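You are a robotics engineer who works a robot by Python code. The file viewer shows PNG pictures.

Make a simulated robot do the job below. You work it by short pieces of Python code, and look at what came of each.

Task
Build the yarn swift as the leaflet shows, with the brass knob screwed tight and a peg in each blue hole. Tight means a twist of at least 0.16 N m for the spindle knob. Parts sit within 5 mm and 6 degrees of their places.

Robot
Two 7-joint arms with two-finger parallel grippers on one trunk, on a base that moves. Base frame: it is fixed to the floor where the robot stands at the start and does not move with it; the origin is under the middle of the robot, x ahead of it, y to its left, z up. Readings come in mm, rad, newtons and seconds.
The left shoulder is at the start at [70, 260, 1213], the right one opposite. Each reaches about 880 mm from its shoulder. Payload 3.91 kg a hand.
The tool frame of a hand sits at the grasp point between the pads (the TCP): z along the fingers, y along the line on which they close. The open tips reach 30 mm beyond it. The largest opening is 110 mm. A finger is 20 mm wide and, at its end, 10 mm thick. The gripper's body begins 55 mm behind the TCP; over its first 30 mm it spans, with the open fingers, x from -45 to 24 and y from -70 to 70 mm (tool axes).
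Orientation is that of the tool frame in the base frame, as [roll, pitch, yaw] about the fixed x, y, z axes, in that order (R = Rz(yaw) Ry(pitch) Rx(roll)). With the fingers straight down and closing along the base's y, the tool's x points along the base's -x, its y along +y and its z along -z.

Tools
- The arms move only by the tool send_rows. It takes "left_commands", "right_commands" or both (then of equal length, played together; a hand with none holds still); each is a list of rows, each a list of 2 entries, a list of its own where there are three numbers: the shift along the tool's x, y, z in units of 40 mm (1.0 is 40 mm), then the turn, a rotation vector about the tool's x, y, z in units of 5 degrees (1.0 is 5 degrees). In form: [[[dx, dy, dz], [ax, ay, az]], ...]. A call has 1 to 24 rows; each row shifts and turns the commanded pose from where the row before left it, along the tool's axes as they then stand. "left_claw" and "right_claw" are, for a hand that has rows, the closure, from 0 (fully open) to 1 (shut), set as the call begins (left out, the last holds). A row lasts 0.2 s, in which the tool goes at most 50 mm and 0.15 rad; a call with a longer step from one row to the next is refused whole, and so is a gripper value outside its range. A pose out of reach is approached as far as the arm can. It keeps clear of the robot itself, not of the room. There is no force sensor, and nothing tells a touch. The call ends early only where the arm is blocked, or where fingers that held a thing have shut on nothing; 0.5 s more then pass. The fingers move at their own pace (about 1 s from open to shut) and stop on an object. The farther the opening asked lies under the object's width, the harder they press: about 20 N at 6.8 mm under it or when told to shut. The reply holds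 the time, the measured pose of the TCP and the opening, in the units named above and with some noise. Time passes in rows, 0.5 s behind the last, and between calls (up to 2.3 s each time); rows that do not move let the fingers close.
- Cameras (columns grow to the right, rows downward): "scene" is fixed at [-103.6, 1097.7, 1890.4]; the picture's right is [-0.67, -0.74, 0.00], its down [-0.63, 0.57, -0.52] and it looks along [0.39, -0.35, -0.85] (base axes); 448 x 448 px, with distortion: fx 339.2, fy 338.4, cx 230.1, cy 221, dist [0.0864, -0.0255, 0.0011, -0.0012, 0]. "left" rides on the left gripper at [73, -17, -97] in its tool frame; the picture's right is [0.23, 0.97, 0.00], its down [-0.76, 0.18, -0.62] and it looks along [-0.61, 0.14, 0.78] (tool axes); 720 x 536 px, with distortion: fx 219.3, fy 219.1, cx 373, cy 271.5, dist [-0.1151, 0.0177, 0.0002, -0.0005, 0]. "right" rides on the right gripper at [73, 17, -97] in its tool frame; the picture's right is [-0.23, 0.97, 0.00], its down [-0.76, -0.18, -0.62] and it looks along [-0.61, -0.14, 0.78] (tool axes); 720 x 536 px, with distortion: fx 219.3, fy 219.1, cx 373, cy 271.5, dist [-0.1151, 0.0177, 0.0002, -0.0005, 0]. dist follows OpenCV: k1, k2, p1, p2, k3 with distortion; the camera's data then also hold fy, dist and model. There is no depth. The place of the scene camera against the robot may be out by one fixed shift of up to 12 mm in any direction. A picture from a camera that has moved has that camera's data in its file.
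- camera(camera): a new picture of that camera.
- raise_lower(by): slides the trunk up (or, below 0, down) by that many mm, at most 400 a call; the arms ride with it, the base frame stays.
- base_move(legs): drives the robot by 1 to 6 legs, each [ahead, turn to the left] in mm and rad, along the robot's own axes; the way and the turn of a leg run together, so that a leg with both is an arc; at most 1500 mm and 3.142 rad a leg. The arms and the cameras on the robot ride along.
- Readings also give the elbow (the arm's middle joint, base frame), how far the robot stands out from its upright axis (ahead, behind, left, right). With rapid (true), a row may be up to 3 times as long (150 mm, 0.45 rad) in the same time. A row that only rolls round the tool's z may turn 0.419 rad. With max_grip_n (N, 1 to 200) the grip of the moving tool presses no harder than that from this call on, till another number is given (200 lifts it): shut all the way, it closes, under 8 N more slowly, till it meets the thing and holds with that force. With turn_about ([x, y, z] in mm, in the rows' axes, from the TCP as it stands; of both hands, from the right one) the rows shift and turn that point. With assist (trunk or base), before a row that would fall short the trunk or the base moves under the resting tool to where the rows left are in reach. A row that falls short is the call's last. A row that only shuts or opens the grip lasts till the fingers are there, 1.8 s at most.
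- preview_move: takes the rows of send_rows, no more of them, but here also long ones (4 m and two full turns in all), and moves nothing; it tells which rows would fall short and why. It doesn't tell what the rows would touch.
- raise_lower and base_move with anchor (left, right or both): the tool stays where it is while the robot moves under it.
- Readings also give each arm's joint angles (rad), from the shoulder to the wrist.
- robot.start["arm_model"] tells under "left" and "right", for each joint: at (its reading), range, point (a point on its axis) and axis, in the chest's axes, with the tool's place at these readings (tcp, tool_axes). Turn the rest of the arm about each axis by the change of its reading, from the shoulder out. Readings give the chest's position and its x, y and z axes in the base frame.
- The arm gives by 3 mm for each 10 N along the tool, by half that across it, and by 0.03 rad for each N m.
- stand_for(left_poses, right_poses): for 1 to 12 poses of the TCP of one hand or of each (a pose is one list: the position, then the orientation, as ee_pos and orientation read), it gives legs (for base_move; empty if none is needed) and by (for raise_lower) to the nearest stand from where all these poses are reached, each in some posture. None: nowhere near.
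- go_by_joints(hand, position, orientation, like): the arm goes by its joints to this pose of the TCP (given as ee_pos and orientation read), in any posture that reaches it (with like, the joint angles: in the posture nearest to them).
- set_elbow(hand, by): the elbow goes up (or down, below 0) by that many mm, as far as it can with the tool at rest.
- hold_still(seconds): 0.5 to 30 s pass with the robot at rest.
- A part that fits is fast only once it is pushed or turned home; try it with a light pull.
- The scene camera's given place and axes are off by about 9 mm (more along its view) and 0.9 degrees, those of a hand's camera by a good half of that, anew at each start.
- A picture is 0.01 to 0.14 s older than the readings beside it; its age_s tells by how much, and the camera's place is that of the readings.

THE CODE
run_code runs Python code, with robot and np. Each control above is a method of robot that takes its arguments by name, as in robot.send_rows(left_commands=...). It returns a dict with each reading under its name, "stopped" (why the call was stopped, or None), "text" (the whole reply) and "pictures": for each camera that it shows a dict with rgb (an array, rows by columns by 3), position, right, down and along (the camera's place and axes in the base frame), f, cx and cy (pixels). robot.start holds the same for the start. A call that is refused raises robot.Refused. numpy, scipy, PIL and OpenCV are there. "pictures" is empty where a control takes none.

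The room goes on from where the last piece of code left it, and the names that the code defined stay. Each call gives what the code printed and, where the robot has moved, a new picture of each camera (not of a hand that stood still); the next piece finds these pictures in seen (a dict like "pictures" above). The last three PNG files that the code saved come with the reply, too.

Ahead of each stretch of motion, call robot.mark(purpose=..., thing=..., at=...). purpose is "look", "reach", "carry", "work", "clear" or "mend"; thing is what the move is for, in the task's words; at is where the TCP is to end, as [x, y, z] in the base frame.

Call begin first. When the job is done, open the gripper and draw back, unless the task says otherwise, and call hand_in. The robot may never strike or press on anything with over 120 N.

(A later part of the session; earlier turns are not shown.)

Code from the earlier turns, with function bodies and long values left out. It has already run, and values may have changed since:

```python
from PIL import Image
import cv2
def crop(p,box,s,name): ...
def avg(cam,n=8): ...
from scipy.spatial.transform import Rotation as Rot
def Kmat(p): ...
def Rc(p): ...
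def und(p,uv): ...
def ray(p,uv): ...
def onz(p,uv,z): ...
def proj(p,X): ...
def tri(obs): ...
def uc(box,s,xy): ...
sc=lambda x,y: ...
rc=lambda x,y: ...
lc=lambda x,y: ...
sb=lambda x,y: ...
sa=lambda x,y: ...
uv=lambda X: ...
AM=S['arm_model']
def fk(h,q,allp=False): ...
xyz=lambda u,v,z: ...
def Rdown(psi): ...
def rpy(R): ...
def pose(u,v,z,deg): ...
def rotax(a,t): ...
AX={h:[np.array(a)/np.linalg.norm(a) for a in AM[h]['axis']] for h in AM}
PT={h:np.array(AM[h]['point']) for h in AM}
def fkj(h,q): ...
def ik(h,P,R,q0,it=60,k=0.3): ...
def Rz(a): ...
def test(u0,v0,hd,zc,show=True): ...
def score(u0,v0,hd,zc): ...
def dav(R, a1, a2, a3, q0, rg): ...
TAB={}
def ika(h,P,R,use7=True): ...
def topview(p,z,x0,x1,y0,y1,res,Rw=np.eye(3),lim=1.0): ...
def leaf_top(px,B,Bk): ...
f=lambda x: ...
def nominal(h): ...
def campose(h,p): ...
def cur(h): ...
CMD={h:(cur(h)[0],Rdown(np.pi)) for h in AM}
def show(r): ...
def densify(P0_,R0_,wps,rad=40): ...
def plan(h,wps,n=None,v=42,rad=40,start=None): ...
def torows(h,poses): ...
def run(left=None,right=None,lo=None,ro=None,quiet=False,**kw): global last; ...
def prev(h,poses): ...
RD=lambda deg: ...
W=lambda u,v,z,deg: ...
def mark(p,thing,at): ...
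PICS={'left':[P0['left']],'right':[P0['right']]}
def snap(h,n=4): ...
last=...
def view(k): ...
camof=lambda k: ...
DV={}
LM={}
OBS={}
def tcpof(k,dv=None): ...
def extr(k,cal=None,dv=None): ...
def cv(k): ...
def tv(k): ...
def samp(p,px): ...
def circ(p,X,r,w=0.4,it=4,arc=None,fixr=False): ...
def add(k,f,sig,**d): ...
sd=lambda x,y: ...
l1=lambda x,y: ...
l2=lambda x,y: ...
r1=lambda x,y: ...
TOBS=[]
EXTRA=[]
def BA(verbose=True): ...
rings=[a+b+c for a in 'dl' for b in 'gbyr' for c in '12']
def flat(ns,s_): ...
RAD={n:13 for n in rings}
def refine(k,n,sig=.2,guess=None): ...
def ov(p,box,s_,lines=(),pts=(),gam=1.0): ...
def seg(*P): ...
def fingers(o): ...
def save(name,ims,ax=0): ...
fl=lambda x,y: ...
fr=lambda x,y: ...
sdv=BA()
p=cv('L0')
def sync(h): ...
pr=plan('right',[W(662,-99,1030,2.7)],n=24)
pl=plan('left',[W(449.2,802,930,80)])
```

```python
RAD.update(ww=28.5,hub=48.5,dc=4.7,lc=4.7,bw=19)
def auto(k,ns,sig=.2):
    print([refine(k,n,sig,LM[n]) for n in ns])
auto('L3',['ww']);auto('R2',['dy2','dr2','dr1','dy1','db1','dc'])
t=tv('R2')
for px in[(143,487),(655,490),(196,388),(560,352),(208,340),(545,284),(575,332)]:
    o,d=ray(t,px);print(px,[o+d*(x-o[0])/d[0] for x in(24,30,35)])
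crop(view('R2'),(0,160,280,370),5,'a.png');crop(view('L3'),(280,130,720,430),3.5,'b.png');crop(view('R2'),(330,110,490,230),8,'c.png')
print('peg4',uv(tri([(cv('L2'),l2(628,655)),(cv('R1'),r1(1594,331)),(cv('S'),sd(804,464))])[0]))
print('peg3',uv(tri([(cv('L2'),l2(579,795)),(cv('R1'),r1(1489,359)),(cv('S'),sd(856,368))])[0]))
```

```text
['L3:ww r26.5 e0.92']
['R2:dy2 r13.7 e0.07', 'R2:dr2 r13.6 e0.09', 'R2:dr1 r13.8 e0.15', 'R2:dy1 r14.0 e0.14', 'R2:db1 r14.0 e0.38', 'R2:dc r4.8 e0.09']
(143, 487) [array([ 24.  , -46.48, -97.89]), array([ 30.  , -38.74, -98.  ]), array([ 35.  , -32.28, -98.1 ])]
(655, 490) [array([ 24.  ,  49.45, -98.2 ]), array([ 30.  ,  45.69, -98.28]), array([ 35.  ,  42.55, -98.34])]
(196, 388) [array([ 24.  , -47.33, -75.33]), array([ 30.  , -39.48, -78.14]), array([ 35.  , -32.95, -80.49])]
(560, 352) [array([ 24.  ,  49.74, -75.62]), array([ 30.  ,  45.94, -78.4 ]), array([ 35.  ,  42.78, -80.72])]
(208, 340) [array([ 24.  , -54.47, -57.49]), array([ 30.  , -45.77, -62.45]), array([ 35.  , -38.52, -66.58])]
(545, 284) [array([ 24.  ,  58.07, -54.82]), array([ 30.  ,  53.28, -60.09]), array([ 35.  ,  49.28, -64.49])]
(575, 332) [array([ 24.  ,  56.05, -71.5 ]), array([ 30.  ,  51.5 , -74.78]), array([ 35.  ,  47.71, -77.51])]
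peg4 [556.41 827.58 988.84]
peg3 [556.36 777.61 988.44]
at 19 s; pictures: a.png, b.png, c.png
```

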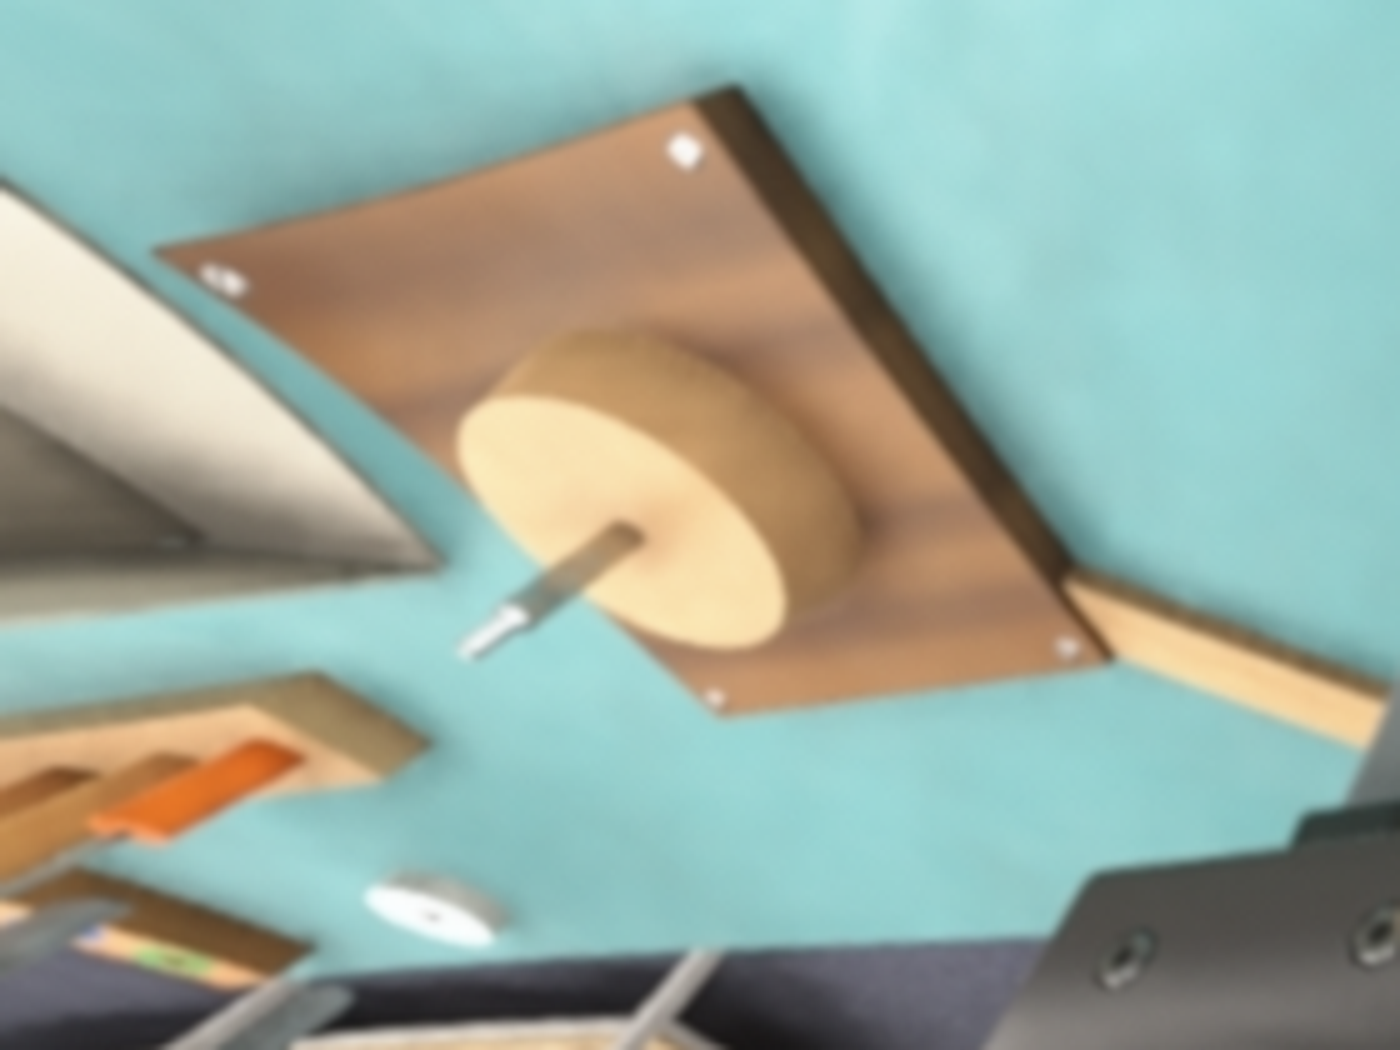

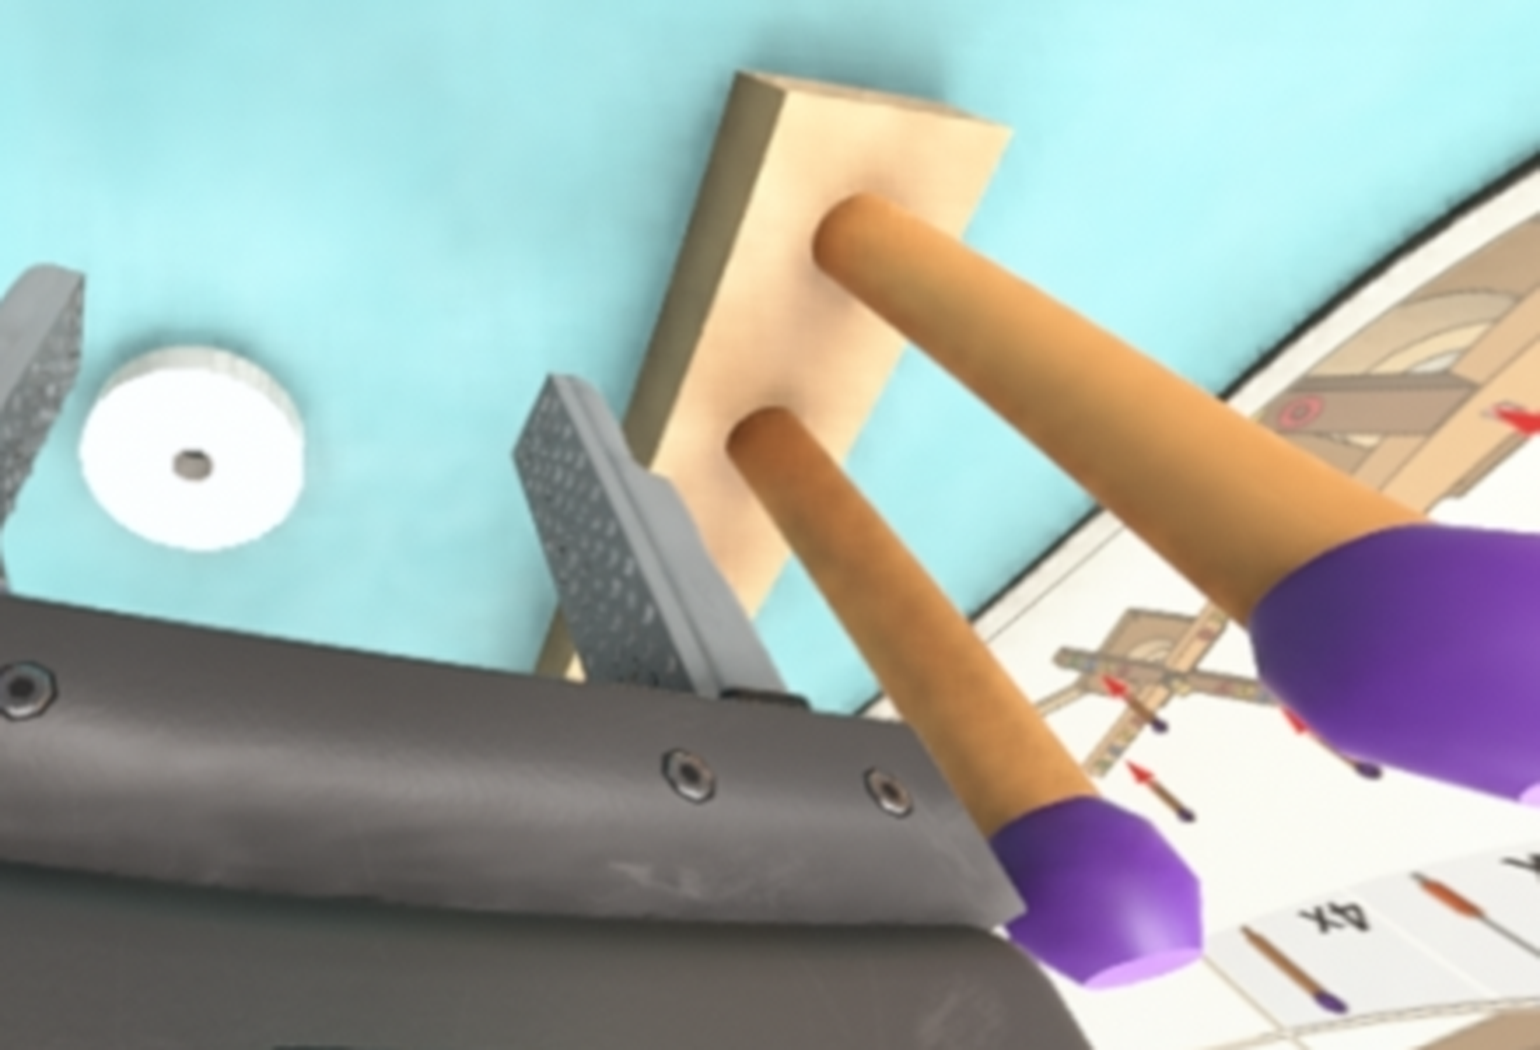

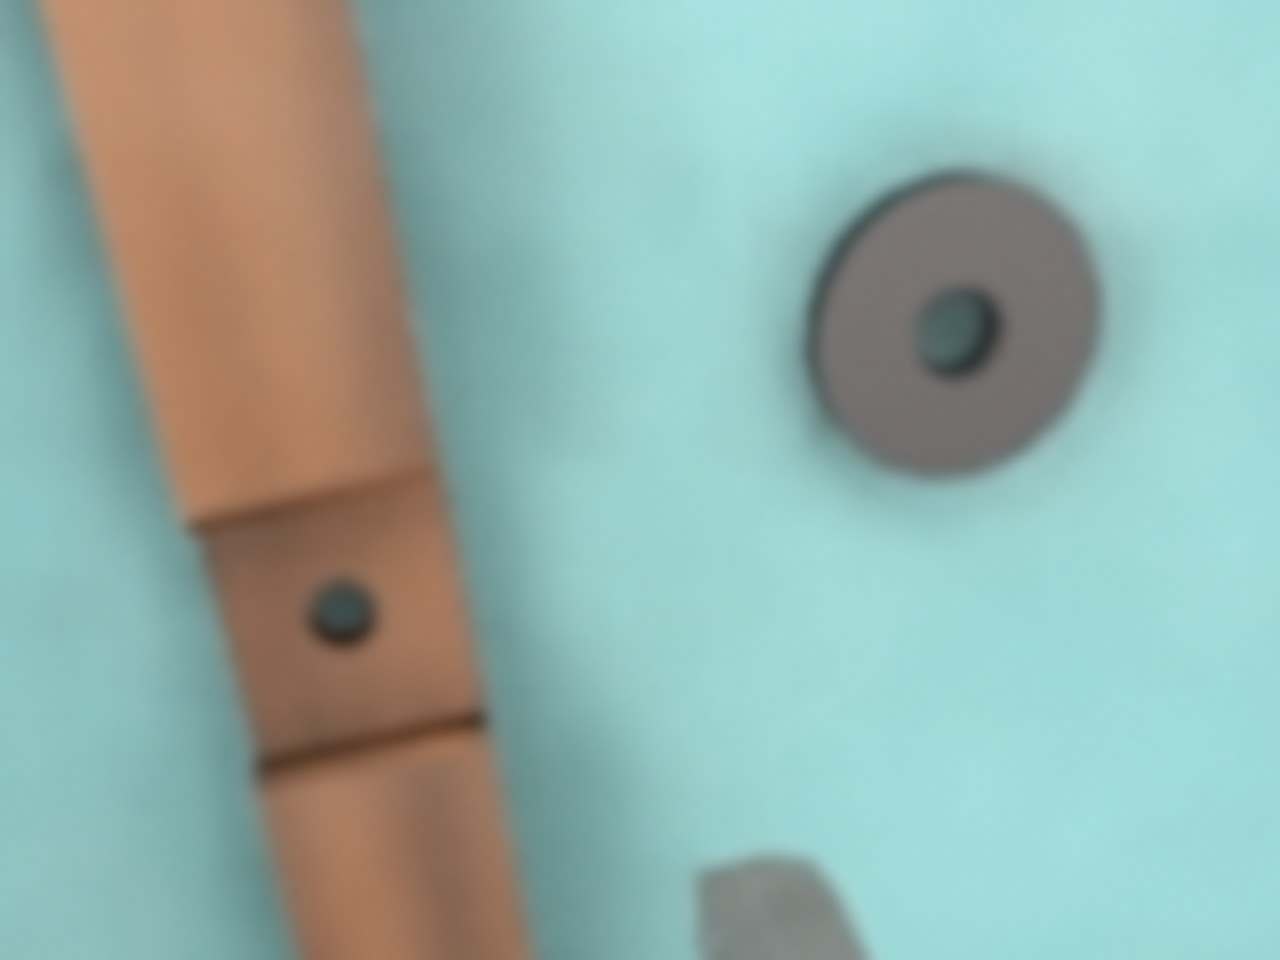

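```python
r2=lambda x,y:uc((0,160),5,(x,y));l3=lambda x,y:uc((280,130),3.5,(x,y));r2c=lambda x,y:uc((330,110),8,(x,y))
add('R2',r2,.35,s3=(684,151),s4=(223,280),s2=(715,698),s1=(1067,648),sptop=(467,654),ww=(431,916))
add('L3',l3,.3,ww=(193,465),rk1=(787,92),rk2=(1013,129),rk1b=(738,70))
add('L2',l2,.5,rk1=(469,494),rk2=(588,511),rk1b=(457,491));add('L0',lc,.5,rk1=(757,456),rk1b=(744,436),rk3=(263,520),rk3b=(267,501));add('L0',lc,.3,ww=(657,298))
add('R1',r1,.6,rk3=(1111,339),rk3b=(1097,333),rk1=(1448,252),rk4=(1110,404));add('R2',r2,.6,rk3=(383,780),rk3b=(433,743),rk4=(249,706),rk4b=(317,671))
add('R2',r2c,.3,bw=(960,332));add('R0',rc,.4,bw=(210,745));add('S',sc,.4,bw=(553,171))
add('L1',l1,.6,rk3=(843,19))
auto('R2',['hub'],.3)
EXTRA[:]=[flat(rings,.2),flat(['s1','s2','s3','s4'],.3),flat(['FL','FR','rk1b','rk3b'],.5),flat(['rk1','rk2','rk3','rk4'],.2),
 lambda L:np.r_[(L['rk1']-L['rk1b'])[:2],(L['rk3']-L['rk3b'])[:2],(L['hub']-L['sptop'])[:2],(L['hub']-(L['s1']+L['s2']+L['s3']+L['s4'])/4)[:2]]/.2]
sdv=BA()
for n in LM:print(n,uv(LM[n]),sdv[n])
def ring(X,r,R=np.eye(3)):
    a=np.linspace(0,2*np.pi,49);return np.array(X)+np.c_[r*np.cos(a),r*np.sin(a),0*a]@R.T
Z=np.array([0,0,1.]);w=LM['ww']
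save('a.png',[ov(cv('L3'),(295,220,380,295),12,[ring(w,28),ring(w-10*Z,28),ring(w,4.8)])])
print(uv(tcpof('L3')[0]),uv(tcpof('R2')[0]))
```

```text
['R2:hub r48.2 e0.18']
L0 rms 1.72 [-1.33 -1.61  0.26 -1.28  0.63  2.18] {'ww': [-7.0, 0.0], 'rk1b': [1.3, 0.7]}
L1 rms 0.82 [-0.33  0.31  2.61 -0.48 -0.82 -0.52] {'rk3': [-0.4, -3.3]}
L2 rms 2.68 [-0.67 -1.21  0.95 -0.73 -0.25 -0.58] {'ww': [-5.1, 12.5], 'rk1': [1.5, 0.0], 'rk2': [-3.3, -1.5], 'rk1b': [1.4, -1.2]}
L3 rms 0.55 [ 13.96   4.17 -23.21   0.47  -0.86  -1.36] {'ww': [-0.2, -1.5]}
R0 rms 0.13 [-0.59 -0.23  0.09  0.77  0.97 -0.37] {}
R1 rms 0.39 [-0.35  0.98  0.06  0.63  0.24  1.18] {'ww': [0.3, -1.9]}
R2 rms 4.01 [ 1.78  0.48 -0.75  1.24  1.75 -0.16] {'ww': [-23.1, 1.5], 'rk3': [2.3, -1.5]}
S rms 1.02  {'ww': [4.9, -5.5]}
scene [ 12.13   2.26 -15.28  -7.87  -4.45   5.48] +- [2.68 2.24 3.52 2.67 2.3  1.73]
left [-5.52  1.94  3.89 -4.3   9.23  1.15] +- [0.4  0.33 0.41 2.42 1.87 1.78]
right [ 1.36  1.29 -2.18 -2.19  0.48 -5.94] +- [0.44 0.31 0.48 1.79 1.33 1.34]
dg1 [ 430.23 -107.92  877.99] [0.87 0.69 0.92]
db1 [ 470.31 -105.88  878.  ] [0.87 0.63 0.92]
dy1 [ 510.24 -104.28  878.03] [0.89 0.62 0.92]
dr1 [ 550.02 -102.23  878.02] [0.9  0.62 0.92]
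dc [659.94 -97.77 866.72] [1.01 0.65 1.53]
dr2 [769.22 -93.16 877.96] [1.   0.69 0.93]
dy2 [809.   -91.36 877.92] [1.03 0.72 0.93]
db2 [848.28 -88.23 877.98] [1.53 1.23 0.93]
dg2 [887.88 -86.93 877.99] [1.63 1.25 0.93]
sptop [635.44 287.47 955.71] [0.72 0.59 0.88]
s1 [546.89 198.34 876.06] [0.84 0.69 0.92]
s2 [546.58 376.4  876.07] [0.74 0.7  0.92]
s3 [724.71 198.59 876.15] [0.88 0.74 0.9 ]
FR [ 358.29 -253.32  859.28] [1.64 2.1  1.31]
hub [635.55 287.44 903.27] [0.7  0.57 0.88]
lg1 [414.82 928.67 877.98] [0.83 1.15 0.92]
lb1 [454.66 928.69 877.99] [0.81 1.16 0.93]
ly1 [494.33 928.58 877.99] [0.83 1.19 0.93]
lr1 [534.26 928.77 878.09] [0.83 1.21 0.92]
lc [644.55 928.89 876.12] [1.49 1.55 2.22]
lr2 [753.56 928.9  877.99] [1.31 1.46 0.93]
ly2 [793.75 928.74 877.93] [1.45 1.52 0.93]
lb2 [833.23 929.   878.  ] [1.57 1.57 0.93]
lg2 [873.18 929.05 878.  ] [1.72 1.64 0.93]
ww [439.48 783.57 884.89] [0.82 1.67 1.4 ]
sock [439.73  53.32 882.4 ] [1.02 0.89 1.65]
s4 [724.57 376.62 876.16] [0.86 0.8  0.91]
FL [356.4  989.05 859.29] [1.18 1.39 1.31]
rk1 [531.55 852.99 876.8 ] [0.97 1.22 1.11]
rk2 [574.26 852.96 876.79] [1.4  1.31 1.13]
rk1b [531.6  853.07 859.21] [0.97 1.23 1.21]
rk3 [530.63 601.17 876.9 ] [0.77 0.98 1.12]
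rk3b [530.63 601.22 859.33] [0.77 0.99 1.21]
rk4 [581.03 605.61 876.91] [1.28 1.54 1.13]
bw [ 684.78 -188.17  864.82] [1.06 0.88 1.64]
[461.64 799.39 906.96] [ 664.16  -99.57 1027.68]
at 19 s; pictures: a.png
```

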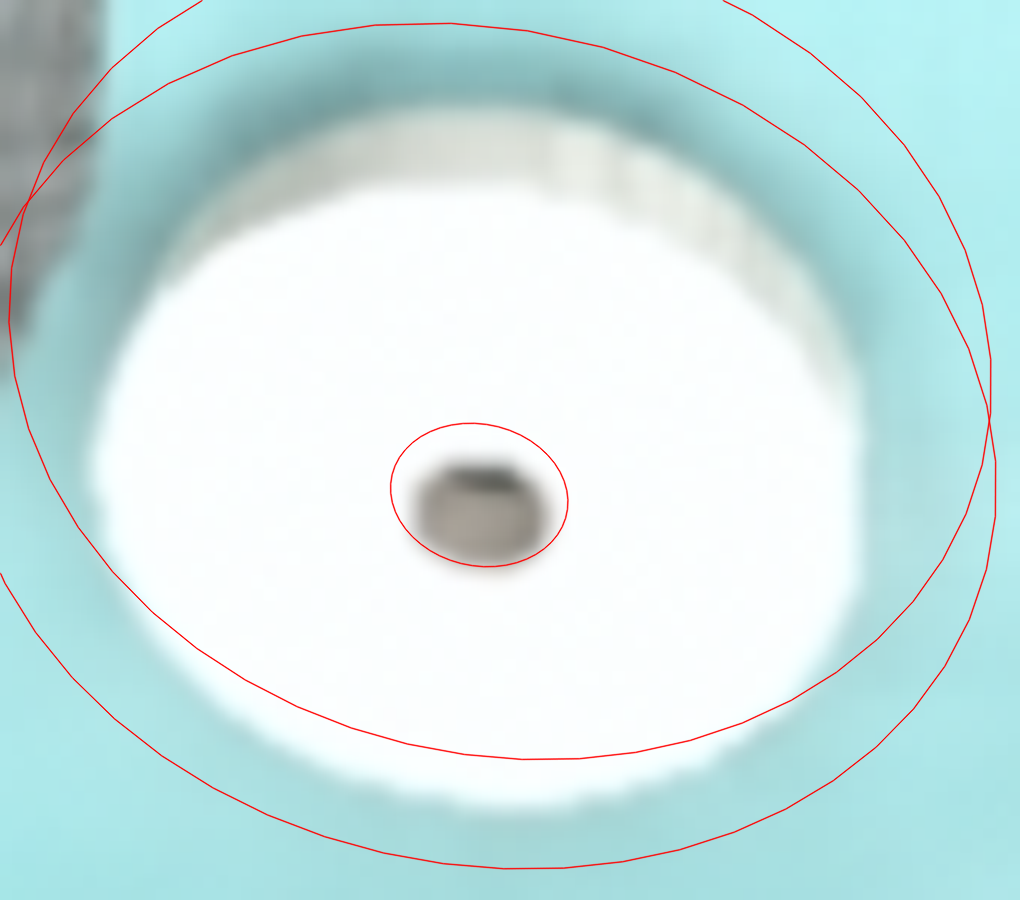

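```python
for k in('L3','R2'):OBS[(k,'ww2')]=OBS.pop((k,'ww'))
DV.clear();LM.pop('ww')
sdv=BA()
for n in ['ww','ww2','hub','sptop','dc','lc','dr1','bw','rk1','rk2','rk1b','rk3','rk3b','rk4','sock']:print(n,uv(LM[n]),sdv[n])
w=onz(cv('L3'),OBS[('L3','ww2')][0],LM['ww'][2]);print(uv(w))
save('a.png',[ov(cv('L3'),(295,220,400,295),10,[ring(w,28),ring(w-10*Z,28),ring(w,4.8)],[LM['ww']]),ov(cv('R2'),(40,315,145,365),10,[ring(w,28),ring(w-10*Z,28),ring(w,4.8)],[LM['ww']])])
print(uv(tcpof('L3')[0]),uv(tcpof('R2')[0]))
```

```text
L0 rms 0.27 [-1.06 -0.64 -0.12 -1.37  1.13  0.69] {}
L1 rms 0.8 [-0.18  0.23  1.67 -0.69 -1.21 -0.25] {'rk3': [-0.1, -3.2]}
L2 rms 0.26 [ 0.28 -0.33  0.39 -0.17 -0.81 -1.24] {}
L3 rms 0.1 [ 0.53 -0.06 -0.1  -0.11 -0.22 -0.08] {}
R0 rms 0.15 [-0.66 -0.22 -0.48 -0.65  0.99 -0.41] {}
R1 rms 0.2 [ 0.11  0.69 -0.25  0.23 -0.45  0.63] {}
R2 rms 0.22 [ 0.8   0.32 -0.51 -0.55  0.02  0.04] {}
S rms 0.19  {}
scene [ 12.21   3.71 -16.42  -7.08  -4.03   8.28] +- [2.56 2.06 3.15 2.52 2.19 1.6 ]
left [-5.32  2.18  3.54 -4.34  7.27  1.86] +- [0.37 0.32 0.4  2.08 1.71 1.65]
right [ 0.76  1.18 -1.86  0.34  0.18 -4.15] +- [0.42 0.3  0.46 1.65 1.24 1.21]
ww [448.57 801.02 867.87] [0.63 0.7  1.01]
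ww2 [418.7  752.69 866.77] [0.66 0.87 1.01]
hub [635.44 286.82 901.92] [0.54 0.51 0.74]
sptop [635.31 286.83 954.22] [0.56 0.53 0.77]
dc [658.9  -98.   865.66] [0.8  0.62 1.45]
lc [646.37 929.03 875.03] [1.39 1.19 2.14]
dr1 [ 548.98 -102.31  877.13] [0.72 0.59 0.78]
bw [ 683.58 -188.84  863.59] [0.81 0.84 1.56]
rk1 [531.32 851.46 876.77] [0.67 0.64 0.84]
rk2 [581.79 851.42 876.79] [0.91 0.72 0.86]
rk1b [531.29 851.54 856.41] [0.68 0.65 1.01]
rk3 [531.12 600.68 876.78] [0.68 0.81 0.85]
rk3b [531.16 600.74 856.73] [0.68 0.81 1.03]
rk4 [580.25 602.99 876.79] [1.11 1.27 0.86]
sock [439.19  53.16 881.66] [0.94 0.88 1.55]
[418.84 753.48 867.87]
[447.61 800.59 930.08] [ 663.19  -99.33 1027.93]
at 19 s; pictures: a.png
```

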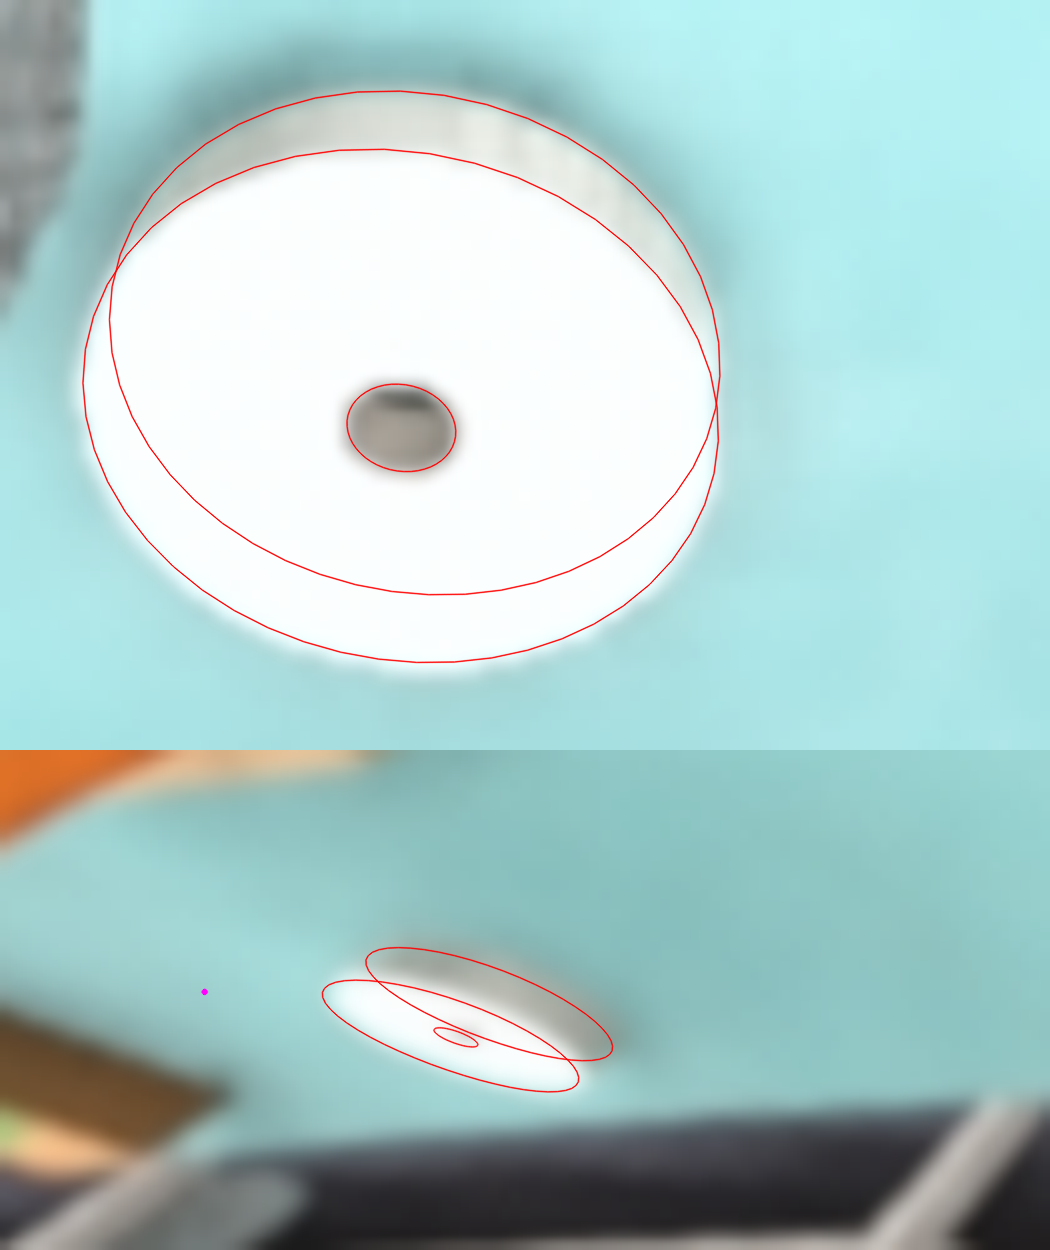

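```python
OBS.pop(('L1','rk3'));OBS.pop(('R1','rk4'))
mark('reach','white washer',xyz(419,753,889.5))
r=run(left=plan('left',[W(420,754,908,80),W(420,754,889.5,80)],v=25,rad=12))
snap('left')
def lastk(h): return h[0].upper()+str(len(PICS[h])-1)
k=lastk('left');X,rr,e=circ(cv(k),LM['ww2'],5);P,R=tcpof(k);print(uv(X),rr,e,'tool',R.T@(X-P))
```

```text
t 20.6 stopped None
left uv [419.47 749.93 891.2 ] psi 80.16 zax [  0.1    0.04 -57.3 ] open 83.9 q [-0.56  1.88  0.    2.3  -0.96 -0.17  0.69] cmd [420.  754.  889.5]
right uv [ 662.12 -100.1  1028.7 ] psi 2.75 zax [ -0.3    0.25 -57.3 ] open 62.6 q [ 2.    0.52 -2.2   1.32 -1.26  0.46 -0.95] cmd [ 662.  -99. 1030.]
left pic 4 cam-derived [419.17 751.4  889.43] psi 80.03 [  0.12   0.06 -57.3 ]
[418.91 752.38 866.77] 5.125897312888924 0.05296908169369896 tool [ 0.88 -0.47 22.65]
at 21 s; pictures: scene, left
```

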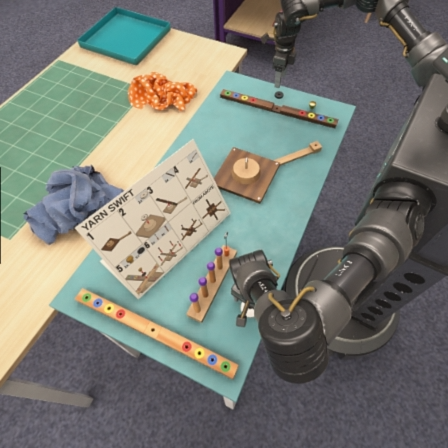

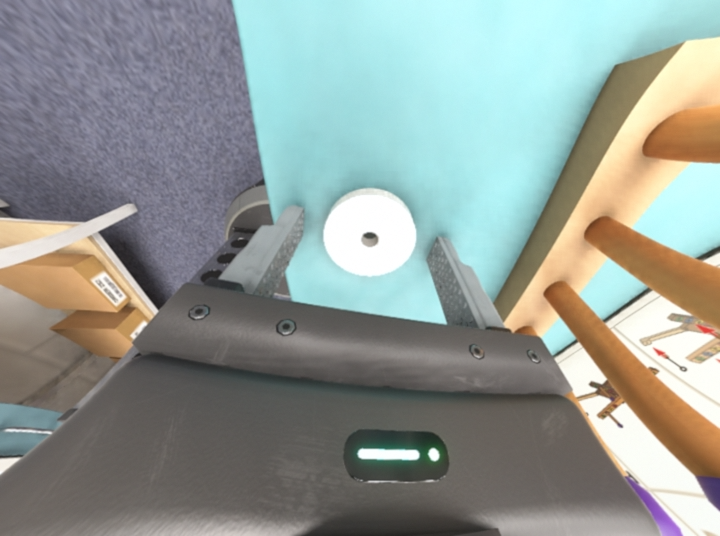

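```python
OBS[(k,'ww2')]=(proj(cv(k),X)[0],.2)
gt=tri([(cv('S'),sd(1000,75)),(cv('L0'),lc(305,747)),(cv('R1'),r1(1283,439))]);print('guide top',uv(gt[0]),gt[1])
def grip(h,o,n=1,**kw):
    return run(**{h:[CMD[h]]*n,h[0]+'o':o},**kw)
SP=LM['sptop'].copy()
Rw=RD(-40);tgt=SP*[1,1,0]+1002*Z-36*Rw[:,0]
pl=plan('left',[W(425,750,1050,70),W(530,590,1065,25),(tgt+30*Z-30*Rw[:,0],RD(-35)),(tgt,Rw)]);print(len(pl));prev('left',pl)
assert gt[0][2]<1010
r=grip('left',0);snap('left')
k=lastk('left');print(circ(tv(k),[0.9,0,22.65],5))
if 50<r['left_opening']<60:
    mark('carry','white washer',SP*[1,1,0]+935*Z)
    r=run(left=pl);snap('left')
    k=lastk('left');print(circ(tv(k),[0.9,0,22.65],5))
```

```text
guide top [ 554.03  625.63 1016.86] [2.0, 2.8, 1.3]
21
left hand would fall short: row 15, 16, 17, 18, 19, 20, 21 (row 15: joint 1, 2 at its end (1 is at the shoulder); short by 10.0 mm and 0.035 rad; another posture of the arm reaches the last pose; with assist the robot looks for a place from which the rows are in reach)
Traceback (most recent call last):
  File "code20", line 9, in <module>
    assert gt[0][2]<1010
           ^^^^^^^^^^^^^
AssertionError
at 21 s; pictures: scene
```

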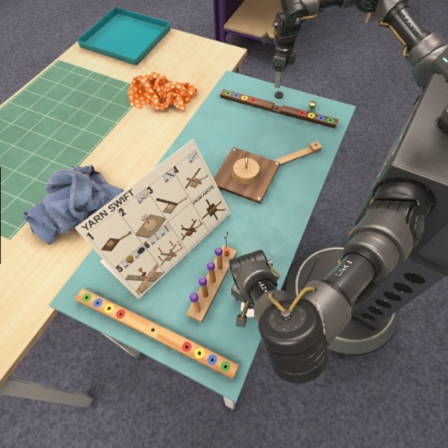

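```python
def ikall(h,P,R,n=180):
    m=AM[h];rg=np.array(m['range']);at=np.array(m['at']);R0=np.array(m['tool_axes']).T
    w=P+R@R0.T@(PT[h][5]-m['tcp'])-PT[h][1];d=np.linalg.norm(w);es,ds=TAB[h]
    if d>ds[0]: return np.zeros((0,7)),np.zeros(0)
    e=np.interp(-d,-ds,es);R4=rotax(AX[h][3],e-at[3]);w0=PT[h][3]+R4@(PT[h][5]-PT[h][3])-PT[h][1]
    Rs=Rot.from_rotvec(np.outer(np.linspace(-np.pi,np.pi,n),w/d)).as_matrix()@Rot.align_vectors([w],[w0])[0].as_matrix()
    Rw=np.transpose(Rs@R4,(0,2,1))@R@R0.T
    q=np.vstack([np.c_[a,np.full(len(a),e),b] for a in dav(Rs,*AX[h][:3],at[:3],rg[:3]) for b in dav(Rw,*AX[h][4:],at[4:],rg[4:])])
    return q,np.minimum(q-rg[:,0],rg[:,1]-q).min(1)
def ikB(h,P,R):
    q,m=ikall(h,P,R);ok=(q[:,1]<1.5)&(q[:,0]>0.8)&(q[:,2]<0)
    if not ok.any():return -1,None
    i=np.where(ok,m,-9).argmax();return m[i],q[i]
for z in (-450,-380,-310,-230,-160):
    print('z',z,'cols y',list(range(-200,901,100)))
    for x in range(700,199,-100):
        print(x,np.array([max(ikB('left',np.array([x,y,z]),Rdown(0))[0],-1) for y in range(-200,901,100)]))
def chest(): return np.array(last['chest position']),np.array(last['chest axes']).T
C,Rb=chest();print(uv(C))
for nm,p_ in [('light',xyz(606,929,890)),('spindle',xyz(635,287,1000))]:print(nm,Rb.T@(p_-C))
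print(last['text'])
```

```text
z -450 cols y [-200, -100, 0, 100, 200, 300, 400, 500, 600, 700, 800, 900]
700 [-1 -1 -1 -1 -1 -1 -1 -1 -1 -1 -1 -1]
600 [-1.   -1.   -1.    0.37  0.45  0.46  0.47  0.44 -1.   -1.   -1.   -1.  ]
500 [-1.    0.09  0.3   0.45  0.45  0.48  0.48  0.5   0.5  -1.   -1.   -1.  ]
400 [-0.12  0.13  0.32  0.43  0.43  0.44  0.48  0.51  0.54  0.54 -1.   -1.  ]
300 [-0.09  0.09  0.24  0.35  0.25  0.24  0.34  0.53  0.57  0.61  0.28 -1.  ]
200 [-0.15 -0.    0.11  0.17  0.03  0.02  0.13  0.35 -0.51 -0.43  0.72 -1.  ]
z -380 cols y [-200, -100, 0, 100, 200, 300, 400, 500, 600, 700, 800, 900]
700 [-1 -1 -1 -1 -1 -1 -1 -1 -1 -1 -1 -1]
600 [-1.   -1.    0.2   0.41  0.42  0.41  0.41  0.39 -1.   -1.   -1.   -1.  ]
500 [-1.    0.11  0.31  0.44  0.43  0.41  0.41  0.41  0.4  -1.   -1.   -1.  ]
400 [-0.09  0.14  0.31  0.42  0.39  0.38  0.4   0.39  0.39  0.4  -1.   -1.  ]
300 [-0.11  0.08  0.23  0.2   0.06  0.05  0.16  0.33 -0.32 -0.19  0.41 -1.  ]
200 [-0.19 -0.04  0.07 -0.04 -0.19 -0.19 -0.08 -1.   -1.   -1.   -1.   -1.  ]
z -310 cols y [-200, -100, 0, 100, 200, 300, 400, 500, 600, 700, 800, 900]
700 [-1.   -1.   -1.   -1.   -1.    0.19 -1.   -1.   -1.   -1.   -1.   -1.  ]
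600 [-1.   -1.    0.22  0.39  0.39  0.38  0.35  0.32  0.22 -1.   -1.   -1.  ]
500 [-0.21  0.12  0.32  0.44  0.41  0.37  0.35  0.31  0.3   0.26 -1.   -1.  ]
400 [-0.08  0.14  0.32  0.39  0.27  0.26  0.31  0.24  0.22  0.22 -1.   -1.  ]
300 [-0.12  0.07  0.24  0.06 -0.09 -0.11  0.02 -0.37 -1.   -1.    0.15 -1.  ]
200 [-0.22 -0.06  0.06 -0.19 -0.19 -0.19 -0.19 -1.   -1.   -1.   -1.   -1.  ]
z -230 cols y [-200, -100, 0, 100, 200, 300, 400, 500, 600, 700, 800, 900]
700 [-1.  -1.  -1.  -1.   0.2  0.2 -1.  -1.  -1.  -1.  -1.  -1. ]
600 [-1.   -0.03  0.23  0.37  0.35  0.32  0.28  0.24  0.15 -1.   -1.   -1.  ]
500 [-0.17  0.13  0.34  0.44  0.4   0.35  0.28  0.22  0.17  0.13 -1.   -1.  ]
400 [-0.08  0.15  0.35  0.32  0.19  0.18  0.24  0.1   0.02  0.02  0.07 -1.  ]
300 [-0.11  0.09  0.24 -0.03 -0.19 -0.19 -0.07 -1.   -1.   -1.   -1.   -1.  ]
200 [-0.22 -0.05  0.01 -0.19 -0.19 -0.19 -0.57 -1.   -1.   -1.   -1.   -1.  ]
z -160 cols y [-200, -100, 0, 100, 200, 300, 400, 500, 600, 700, 800, 900]
700 [-1.   -1.   -1.   -1.    0.12  0.11 -1.   -1.   -1.   -1.   -1.   -1.  ]
600 [-1.   -0.04  0.22  0.35  0.33  0.29  0.22  0.16  0.05 -1.   -1.   -1.  ]
500 [-0.18  0.12  0.34  0.44  0.39  0.31  0.22  0.12  0.07  0.02 -1.   -1.  ]
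400 [-0.07  0.17  0.37  0.31  0.19  0.18  0.18 -0.   -0.13 -0.13 -0.07 -1.  ]
300 [-0.1   0.12  0.23 -0.03 -0.19 -0.19 -0.07 -1.   -1.   -1.   -1.   -1.  ]
200 [-0.21 -0.02  0.01 -0.19 -0.19 -0.19 -1.   -1.   -1.   -1.   -1.   -1.  ]
[  85.12  294.38 1212.6 ]
light [ 460.11  679.96 -322.52]
spindle [ 548.2    43.39 -212.58]
time_s: 20.6
left_ee_pos: [102.0, 853.2, 891.2]
left_orientation: [3.14, -0.001, 1.79]
left_opening: 83.9
left_joint angles: [-0.56, 1.88, 0.002, 2.304, -0.96, -0.166, 0.689]
left_elbow: [-64.8, 945.0, 1294.7]
right_ee_pos: [650.3, 159.8, 1028.7]
right_orientation: [-3.137, 0.005, 0.439]
right_opening: 62.6
right_joint angles: [1.998, 0.515, -2.203, 1.323, -1.264, 0.464, -0.951]
right_elbow: [462.5, 12.0, 1336.3]
left joints allow a turn about the tool's z of: [3.665, -2.269]
trunk travel left (down, up): [-723.0, 217.0]
robot x, y, heading: [-31.6, 301.5, 0.298]
stands out: [714.0, 284.0, 702.0, 508.0]
chest position: [-33.5, 304.6, 1212.6]
chest axes: [[0.9557, 0.2942, 0.0], [-0.2942, 0.9557, -0.0001], [0.0, 0.0001, 1.0]]
at 21 s; pictures: none, as the robot has not moved
```

```python
def jsim(h,q0,q1,C,Rb,pr=False):
    out=[]
    for t in np.linspace(0,1,13):
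        P,R,J,pts=fkj(h,np.array(q0)*(1-t)+np.array(q1)*t);out.append(np.r_[uv(Rb@P+C),np.degrees(np.arccos(np.clip(-R[2,2],-1,1))),uv(Rb@pts[3]+C),uv(Rb@pts[5]+C)])
    out=np.array(out);a,b=out[0,:3],out[-1,:3];d=(b-a)/np.linalg.norm(b-a)
    if pr:print(out.round())
    return np.linalg.norm(np.cross(out[:,:3]-a,d),axis=1).max(),min(a[2],b[2])-out[:,2].min(),out[:,3].max()
q0=np.array(last['left_joint angles'])
for up,T in [(100,W(608,310,1100,-40)),(200,W(608,310,1110,-40)),(200,W(540,500,1110,0)),(200,W(500,750,1110,0)),(200,W(500,750,1110,80))]:
    C2=C+up*Z;m,q1=ikB('left',Rb.T@(T[0]-C2),Rb.T@T[1]);print(up,uv(T[0]),m,q1);print(jsim('left',q0,q1,C2,Rb,True))
```

```text
100 [ 608.  310. 1100.] 0.4326571110436422 [ 2.02  0.03 -2.12  1.65 -1.    0.41 -0.57]
[[ 420.  751.  991.    0.  299.  897. 1394.  420.  751. 1181.]
 [ 415.  746.  972.    7.  260.  915. 1352.  411.  769. 1160.]
 [ 420.  716.  947.   16.  241.  921. 1299.  412.  768. 1130.]
 [ 434.  665.  927.   26.  246.  914. 1242.  427.  747. 1098.]
 [ 456.  599.  917.   35.  273.  894. 1192.  453.  708. 1073.]
 [ 479.  526.  922.   42.  319.  863. 1157.  487.  654. 1062.]
 [ 498.  454.  938.   47.  377.  823. 1144.  522.  591. 1067.]
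 [ 511.  389.  961.   49.  437.  775. 1154.  553.  525. 1087.]
 [ 518.  337.  985.   46.  492.  722. 1189.  576.  461. 1118.]
 [ 526.  302. 1008.   39.  532.  666. 1244.  590.  403. 1155.]
 [ 541.  284. 1029.   29.  553.  610. 1313.  598.  355. 1196.]
 [ 568.  282. 1056.   15.  550.  554. 1389.  602.  318. 1239.]
 [ 606.  292. 1098.    0.  524.  500. 1462.  606.  292. 1288.]]
(np.float64(122.82389670573089), np.float64(73.61368843353932), np.float64(48.53725476272649))
200 [ 608.  310. 1110.] 0.43428220517849875 [ 1.8   0.03 -2.11  1.59 -1.03  0.22 -0.62]
[[ 420.  751. 1091.    0.  299.  897. 1494.  420.  751. 1281.]
 [ 412.  750. 1067.    6.  261.  915. 1452.  409.  771. 1256.]
 [ 411.  726. 1037.   14.  241.  921. 1398.  407.  772. 1222.]
 [ 420.  680. 1009.   23.  242.  914. 1341.  417.  752. 1185.]
 [ 436.  618.  990.   31.  264.  895. 1288.  438.  715. 1153.]
 [ 456.  547.  983.   38.  305.  865. 1248.  467.  662. 1133.]
 [ 474.  475.  987.   42.  357.  825. 1226.  499.  600. 1128.]
 [ 488.  409. 1000.   44.  415.  778. 1226.  529.  534. 1137.]
 [ 499.  355. 1016.   42.  471.  725. 1248.  553.  470. 1157.]
 [ 510.  316. 1033.   36.  517.  668. 1290.  571.  411. 1186.]
 [ 530.  295. 1050.   27.  547.  611. 1347.  584.  362. 1219.]
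 [ 562.  289. 1072.   15.  558.  553. 1414.  595.  323. 1256.]
 [ 607.  294. 1108.    0.  548.  498. 1484.  607.  294. 1298.]]
(np.float64(125.88866759702285), np.float64(108.3552066149748), np.float64(44.02923856042889))
200 [ 540.  500. 1110.] 0.37018315281504366 [ 1.85  0.55 -2.16  2.14 -1.08 -0.03  0.03]
[[ 420.  751. 1091.    0.  299.  897. 1494.  420.  751. 1281.]
 [ 408.  750. 1078.    4.  266.  912. 1467.  405.  764. 1268.]
 [ 401.  731. 1061.   10.  246.  920. 1430.  397.  763. 1248.]
 [ 402.  698. 1043.   16.  241.  920. 1390.  398.  750. 1226.]
 [ 410.  655. 1030.   22.  252.  914. 1350.  407.  725. 1206.]
 [ 421.  606. 1023.   27.  278.  900. 1317.  423.  692. 1193.]
 [ 433.  557. 1024.   31.  316.  881. 1296.  443.  653. 1188.]
 [ 444.  514. 1031.   32.  361.  856. 1290.  463.  613. 1192.]
 [ 454.  481. 1040.   31.  408.  828. 1300.  482.  574. 1203.]
 [ 466.  460. 1051.   27.  452.  796. 1327.  498.  540. 1221.]
 [ 483.  454. 1064.   20.  488.  762. 1369.  512.  514. 1242.]
 [ 507.  464. 1082.   11.  512.  728. 1424.  526.  496. 1268.]
 [ 539.  488. 1109.    0.  521.  693. 1487.  539.  488. 1299.]]
(np.float64(106.44073980247896), np.float64(67.46050048496511), np.float64(32.0037074208646))
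200 [ 500.  750. 1110.] 0.19957393031010073 [ 2.04  1.31 -2.31  2.08 -1.27 -0.03 -0.76]
[[ 420.  751. 1091.    0.  299.  897. 1494.  420.  751. 1281.]
 [ 413.  770. 1093.    1.  272.  906. 1489.  411.  769. 1283.]
 [ 407.  779. 1090.    1.  250.  914. 1478.  403.  782. 1280.]
 [ 403.  780. 1083.    3.  235.  919. 1461.  399.  790. 1273.]
 [ 402.  775. 1074.    5.  228.  922. 1442.  399.  791. 1263.]
 [ 406.  764. 1066.    7.  228.  923. 1423.  403.  788. 1254.]
 [ 414.  752. 1059.    9.  236.  922. 1407.  412.  782. 1247.]
 [ 425.  739. 1056.   10.  249.  919. 1396.  425.  773. 1243.]
 [ 438.  730. 1057.   10.  266.  915. 1392.  440.  764. 1244.]
 [ 453.  725. 1062.    9.  285.  911. 1395.  456.  756. 1250.]
 [ 469.  726. 1073.    7.  303.  905. 1405.  472.  750. 1261.]
 [ 484.  735. 1088.    4.  318.  900. 1424.  486.  749. 1278.]
 [ 498.  752. 1110.    0.  327.  894. 1448.  498.  752. 1300.]]
(np.float64(44.403853677857626), np.float64(34.89527946446515), np.float64(10.330944404117478))
200 [ 500.  750. 1110.] 0.19956885333637842 [ 2.04  1.31 -2.31  2.08 -1.27 -0.03  0.64]
[[ 420.  751. 1091.    0.  299.  897. 1494.  420.  751. 1281.]
 [ 413.  770. 1093.    1.  272.  906. 1489.  411.  769. 1283.]
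 [ 407.  779. 1090.    1.  250.  914. 1478.  403.  782. 1280.]
 [ 403.  780. 1083.    3.  235.  919. 1461.  399.  790. 1273.]
 [ 402.  775. 1074.    5.  228.  922. 1442.  399.  791. 1263.]
 [ 406.  764. 1066.    7.  228.  923. 1423.  403.  788. 1254.]
 [ 414.  752. 1059.    9.  236.  922. 1407.  412.  782. 1247.]
 [ 425.  739. 1056.   10.  249.  919. 1396.  425.  773. 1243.]
 [ 438.  730. 1057.   10.  266.  915. 1392.  440.  764. 1244.]
 [ 453.  725. 1062.    9.  285.  911. 1395.  456.  756. 1250.]
 [ 469.  726. 1073.    7.  303.  905. 1405.  472.  750. 1261.]
 [ 484.  735. 1088.    4.  318.  900. 1424.  486.  749. 1278.]
 [ 498.  752. 1110.    0.  327.  894. 1448.  498.  752. 1300.]]
(np.float64(44.40948158349866), np.float64(34.89985912946395), np.float64(10.331887416510527))
at 21 s; pictures: none, as the robot has not moved
```

```python
r=grip('left',0);snap('left')
k=lastk('left');print(circ(tv(k),[0.9,0,22.65],5))
if 50<r['left_opening']<60:
    mark('carry','white washer',SP*[1,1,0]+935*Z)
    last=robot.raise_lower(by=200,anchor='right');print(last['text']);snap('left');sync('left');snap('right');sync('right')
    k=lastk('left');print(circ(tv(k),[0.9,0,22.65],5))
    C,Rb=chest();q0=last['left_joint angles']
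    for T in [W(520,700,1130,20),W(540,620,1135,0)]:
        m,q1=ikB('left',Rb.T@(T[0]-C),Rb.T@T[1]);print(m,q1);print(jsim('left',q0,q1,C,Rb,True))
```

```text
t 21.8 stopped None
left uv [420.75 749.62 891.2 ] psi 80.16 zax [  0.08  -0.07 -57.3 ] open 54.4 q [-0.56  1.88  0.    2.3  -0.96 -0.16  0.69] cmd [420.  754.  889.5]
right uv [ 662.12 -100.1  1028.6 ] psi 2.75 zax [ -0.3    0.25 -57.3 ] open 62.6 q [ 2.    0.52 -2.2   1.32 -1.26  0.46 -0.95] cmd [ 662.  -99. 1030.]
left pic 5 cam-derived [419.45 751.62 888.98] psi 80.03 [  0.09   0.02 -57.3 ]
(array([ 0.36,  0.27, 22.65]), np.float64(5.1569604390177615), 0.05217325614887658)
time_s: 25.4
left_ee_pos: [101.8, 853.8, 1089.7]
left_orientation: [3.14, 0.001, 1.79]
left_opening: 54.4
left_joint angles: [-0.562, 1.883, -0.003, 2.302, -0.951, -0.166, 0.688]
left_elbow: [-66.3, 941.9, 1494.2]
right_ee_pos: [650.0, 160.0, 1028.0]
right_orientation: [-3.137, 0.005, 0.439]
right_opening: 62.6
right_joint angles: [1.618, 0.483, -2.232, 1.194, -0.981, 0.269, -0.937]
right_elbow: [486.4, 31.1, 1409.0]
trunk travel left (down, up): [-923.0, 17.0]
robot x, y, heading: [-31.6, 301.5, 0.298]
stands out: [714.0, 284.0, 702.0, 498.0]
chest position: [-34.2, 304.5, 1413.6]
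chest axes: [[0.9557, 0.2942, -0.0002], [-0.2942, 0.9557, -0.0002], [0.0001, 0.0003, 1.0]]
left pic 6 cam-derived [ 419.41  752.15 1087.82] psi 80.05 [  0.1   -0.01 -57.3 ]
right pic 3 cam-derived [ 662.04 -100.03 1027.83] psi 2.76 [ -0.29   0.23 -57.3 ]
(array([ 0.49,  0.25, 22.65]), np.float64(5.218983766268431), 0.038498878013687676)
0.23607861598340563 [ 2.06  1.13 -2.33  2.12 -1.21  0.01 -0.22]
[[ 419.  751. 1091.    0.  299.  897. 1495.  419.  751. 1281.]
 [ 411.  764. 1090.    1.  270.  908. 1486.  408.  768. 1280.]
 [ 404.  766. 1083.    4.  248.  916. 1469.  401.  778. 1273.]
 [ 401.  758. 1074.    7.  236.  921. 1446.  397.  780. 1262.]
 [ 403.  742. 1063.   10.  233.  922. 1422.  400.  775. 1250.]
 [ 411.  721. 1055.   13.  241.  921. 1401.  409.  765. 1240.]
 [ 422.  700. 1050.   15.  257.  917. 1384.  422.  750. 1234.]
 [ 435.  680. 1050.   17.  279.  911. 1375.  439.  734. 1232.]
 [ 451.  666. 1055.   16.  305.  903. 1377.  458.  719. 1237.]
 [ 468.  659. 1065.   14.  331.  893. 1388.  476.  706. 1249.]
 [ 486.  662. 1080.   11.  354.  883. 1410.  494.  697. 1266.]
 [ 504.  675. 1101.    6.  370.  873. 1441.  509.  694. 1290.]
 [ 521.  698. 1130.    0.  377.  863. 1480.  521.  698. 1320.]]
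(np.float64(82.72481395820265), np.float64(40.760196530390886), np.float64(16.64490650177396))
0.30784934170833944 [ 1.97  0.91 -2.23  2.15 -1.16  0.02 -0.31]
[[ 419.  751. 1091.    0.  299.  897. 1495.  419.  751. 1281.]
 [ 409.  758. 1086.    3.  268.  910. 1479.  407.  766. 1276.]
 [ 403.  751. 1075.    6.  247.  918. 1454.  399.  772. 1264.]
 [ 402.  732. 1062.   11.  238.  921. 1425.  398.  767. 1249.]
 [ 407.  705. 1051.   15.  242.  921. 1395.  404.  755. 1234.]
 [ 417.  673. 1044.   19.  257.  915. 1369.  417.  735. 1223.]
 [ 430.  640. 1041.   22.  283.  906. 1351.  434.  712. 1217.]
 [ 444.  611. 1044.   23.  315.  894. 1344.  454.  686. 1219.]
 [ 460.  590. 1052.   23.  350.  879. 1349.  474.  661. 1227.]
 [ 477.  578. 1063.   20.  385.  862. 1368.  494.  640. 1242.]
 [ 497.  577. 1080.   15.  414.  844. 1400.  512.  624. 1263.]
 [ 518.  590. 1103.    8.  435.  825. 1443.  528.  615. 1291.]
 [ 542.  614. 1135.    0.  443.  806. 1495.  542.  614. 1325.]]
(np.float64(105.97153802592872), np.float64(49.832725531011874), np.float64(23.319123876941056))
at 25 s; pictures: scene, left
```

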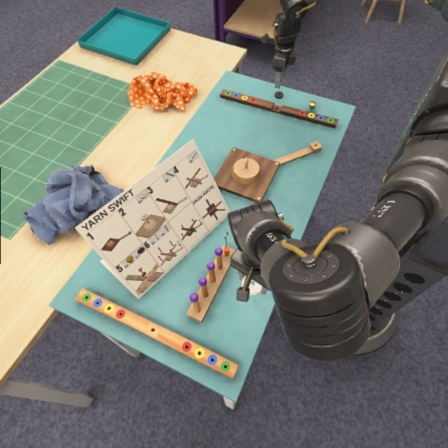

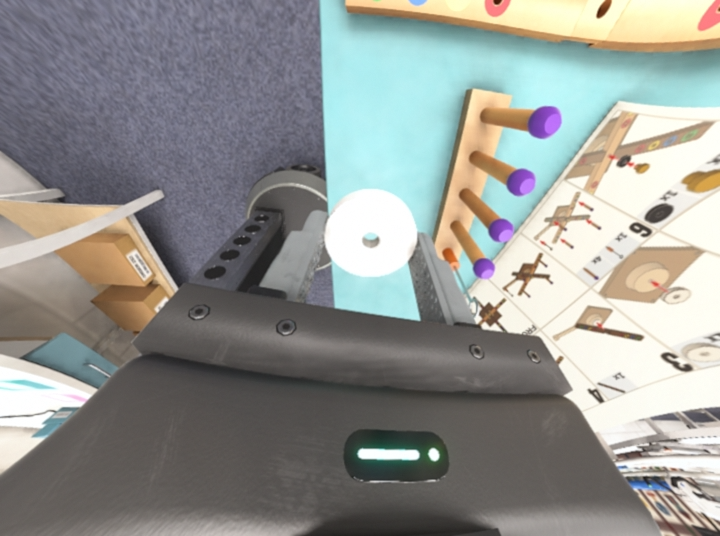

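```python
T=W(520,700,1135,20);m,q1=ikB('left',Rb.T@(T[0]-C),Rb.T@T[1])
last=robot.go_by_joints(hand='left',position=[float(a) for a in T[0]],orientation=[float(a) for a in rpy(T[1])],like=[float(a) for a in q1]);CMD['left']=T;show(last);snap('left')
pl=plan('left',[W(560,480,1120,-15),(tgt+30*Z-30*Rw[:,0],RD(-35)),(tgt,Rw)]);print(len(pl))
def ok(h,poses):
    st=max(1,int(np.ceil(len(poses)/24)));ps=poses[::-1][::st][::-1]
    t=robot.preview_move(**{h+'_commands':torows(h,ps)})['text'];print(t);return t.startswith('every row')
if not last['stopped'] and ok('left',pl):
    r=run(left=pl);snap('left')
    k=lastk('left');print(circ(tv(k),[0.9,0,22.65],5))
    save('a.png',[ov(cv(k),(280,130,470,290),7,[ring(LM['hub'],48.2),ring(LM['hub'],4.5),ring(LM['sptop'],3)])])
crop(view('L7'),(0,0,720,400),2.2,'b.png')
```

```text
t 30.8 stopped None
left uv [ 520.67  699.46 1136.  ] psi 20.23 zax [ -0.27   0.24 -57.3 ] open 54.4 q [ 2.06  1.15 -2.3   2.13 -1.24  0.02 -0.21] cmd [ 520.  700. 1135.]
right uv [ 661.99 -100.15 1028.4 ] psi 2.75 zax [ -0.3    0.25 -57.3 ] open 62.6 q [ 1.61  0.48 -2.22  1.19 -0.99  0.26 -0.94] cmd [ 662.04 -100.03 1027.83]
left pic 7 cam-derived [ 520.09  701.4  1133.25] psi 20.18 [ -0.22   0.28 -57.3 ]
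13
every row is in reach
t 33.9 stopped None
left uv [ 609.63  308.87 1001.1 ] psi -39.82 zax [  0.01   0.11 -57.3 ] open 54.4 q [ 1.57  0.04 -2.15  1.44 -0.99  0.07 -0.75] cmd [ 607.73  309.97 1002.  ]
right uv [ 661.59  -99.55 1028.2 ] psi 2.75 zax [ -0.3    0.25 -57.3 ] open 62.6 q [ 1.61  0.49 -2.22  1.19 -0.99  0.26 -0.94] cmd [ 662.04 -100.03 1027.83]
left pic 8 cam-derived [609.19 309.1  999.67] psi -39.81 [  0.08   0.11 -57.3 ]
(array([ 0.41,  0.05, 22.65]), np.float64(5.196118799113899), 0.0668830232750337)
at 34 s; pictures: scene, left, a.png, b.png
```

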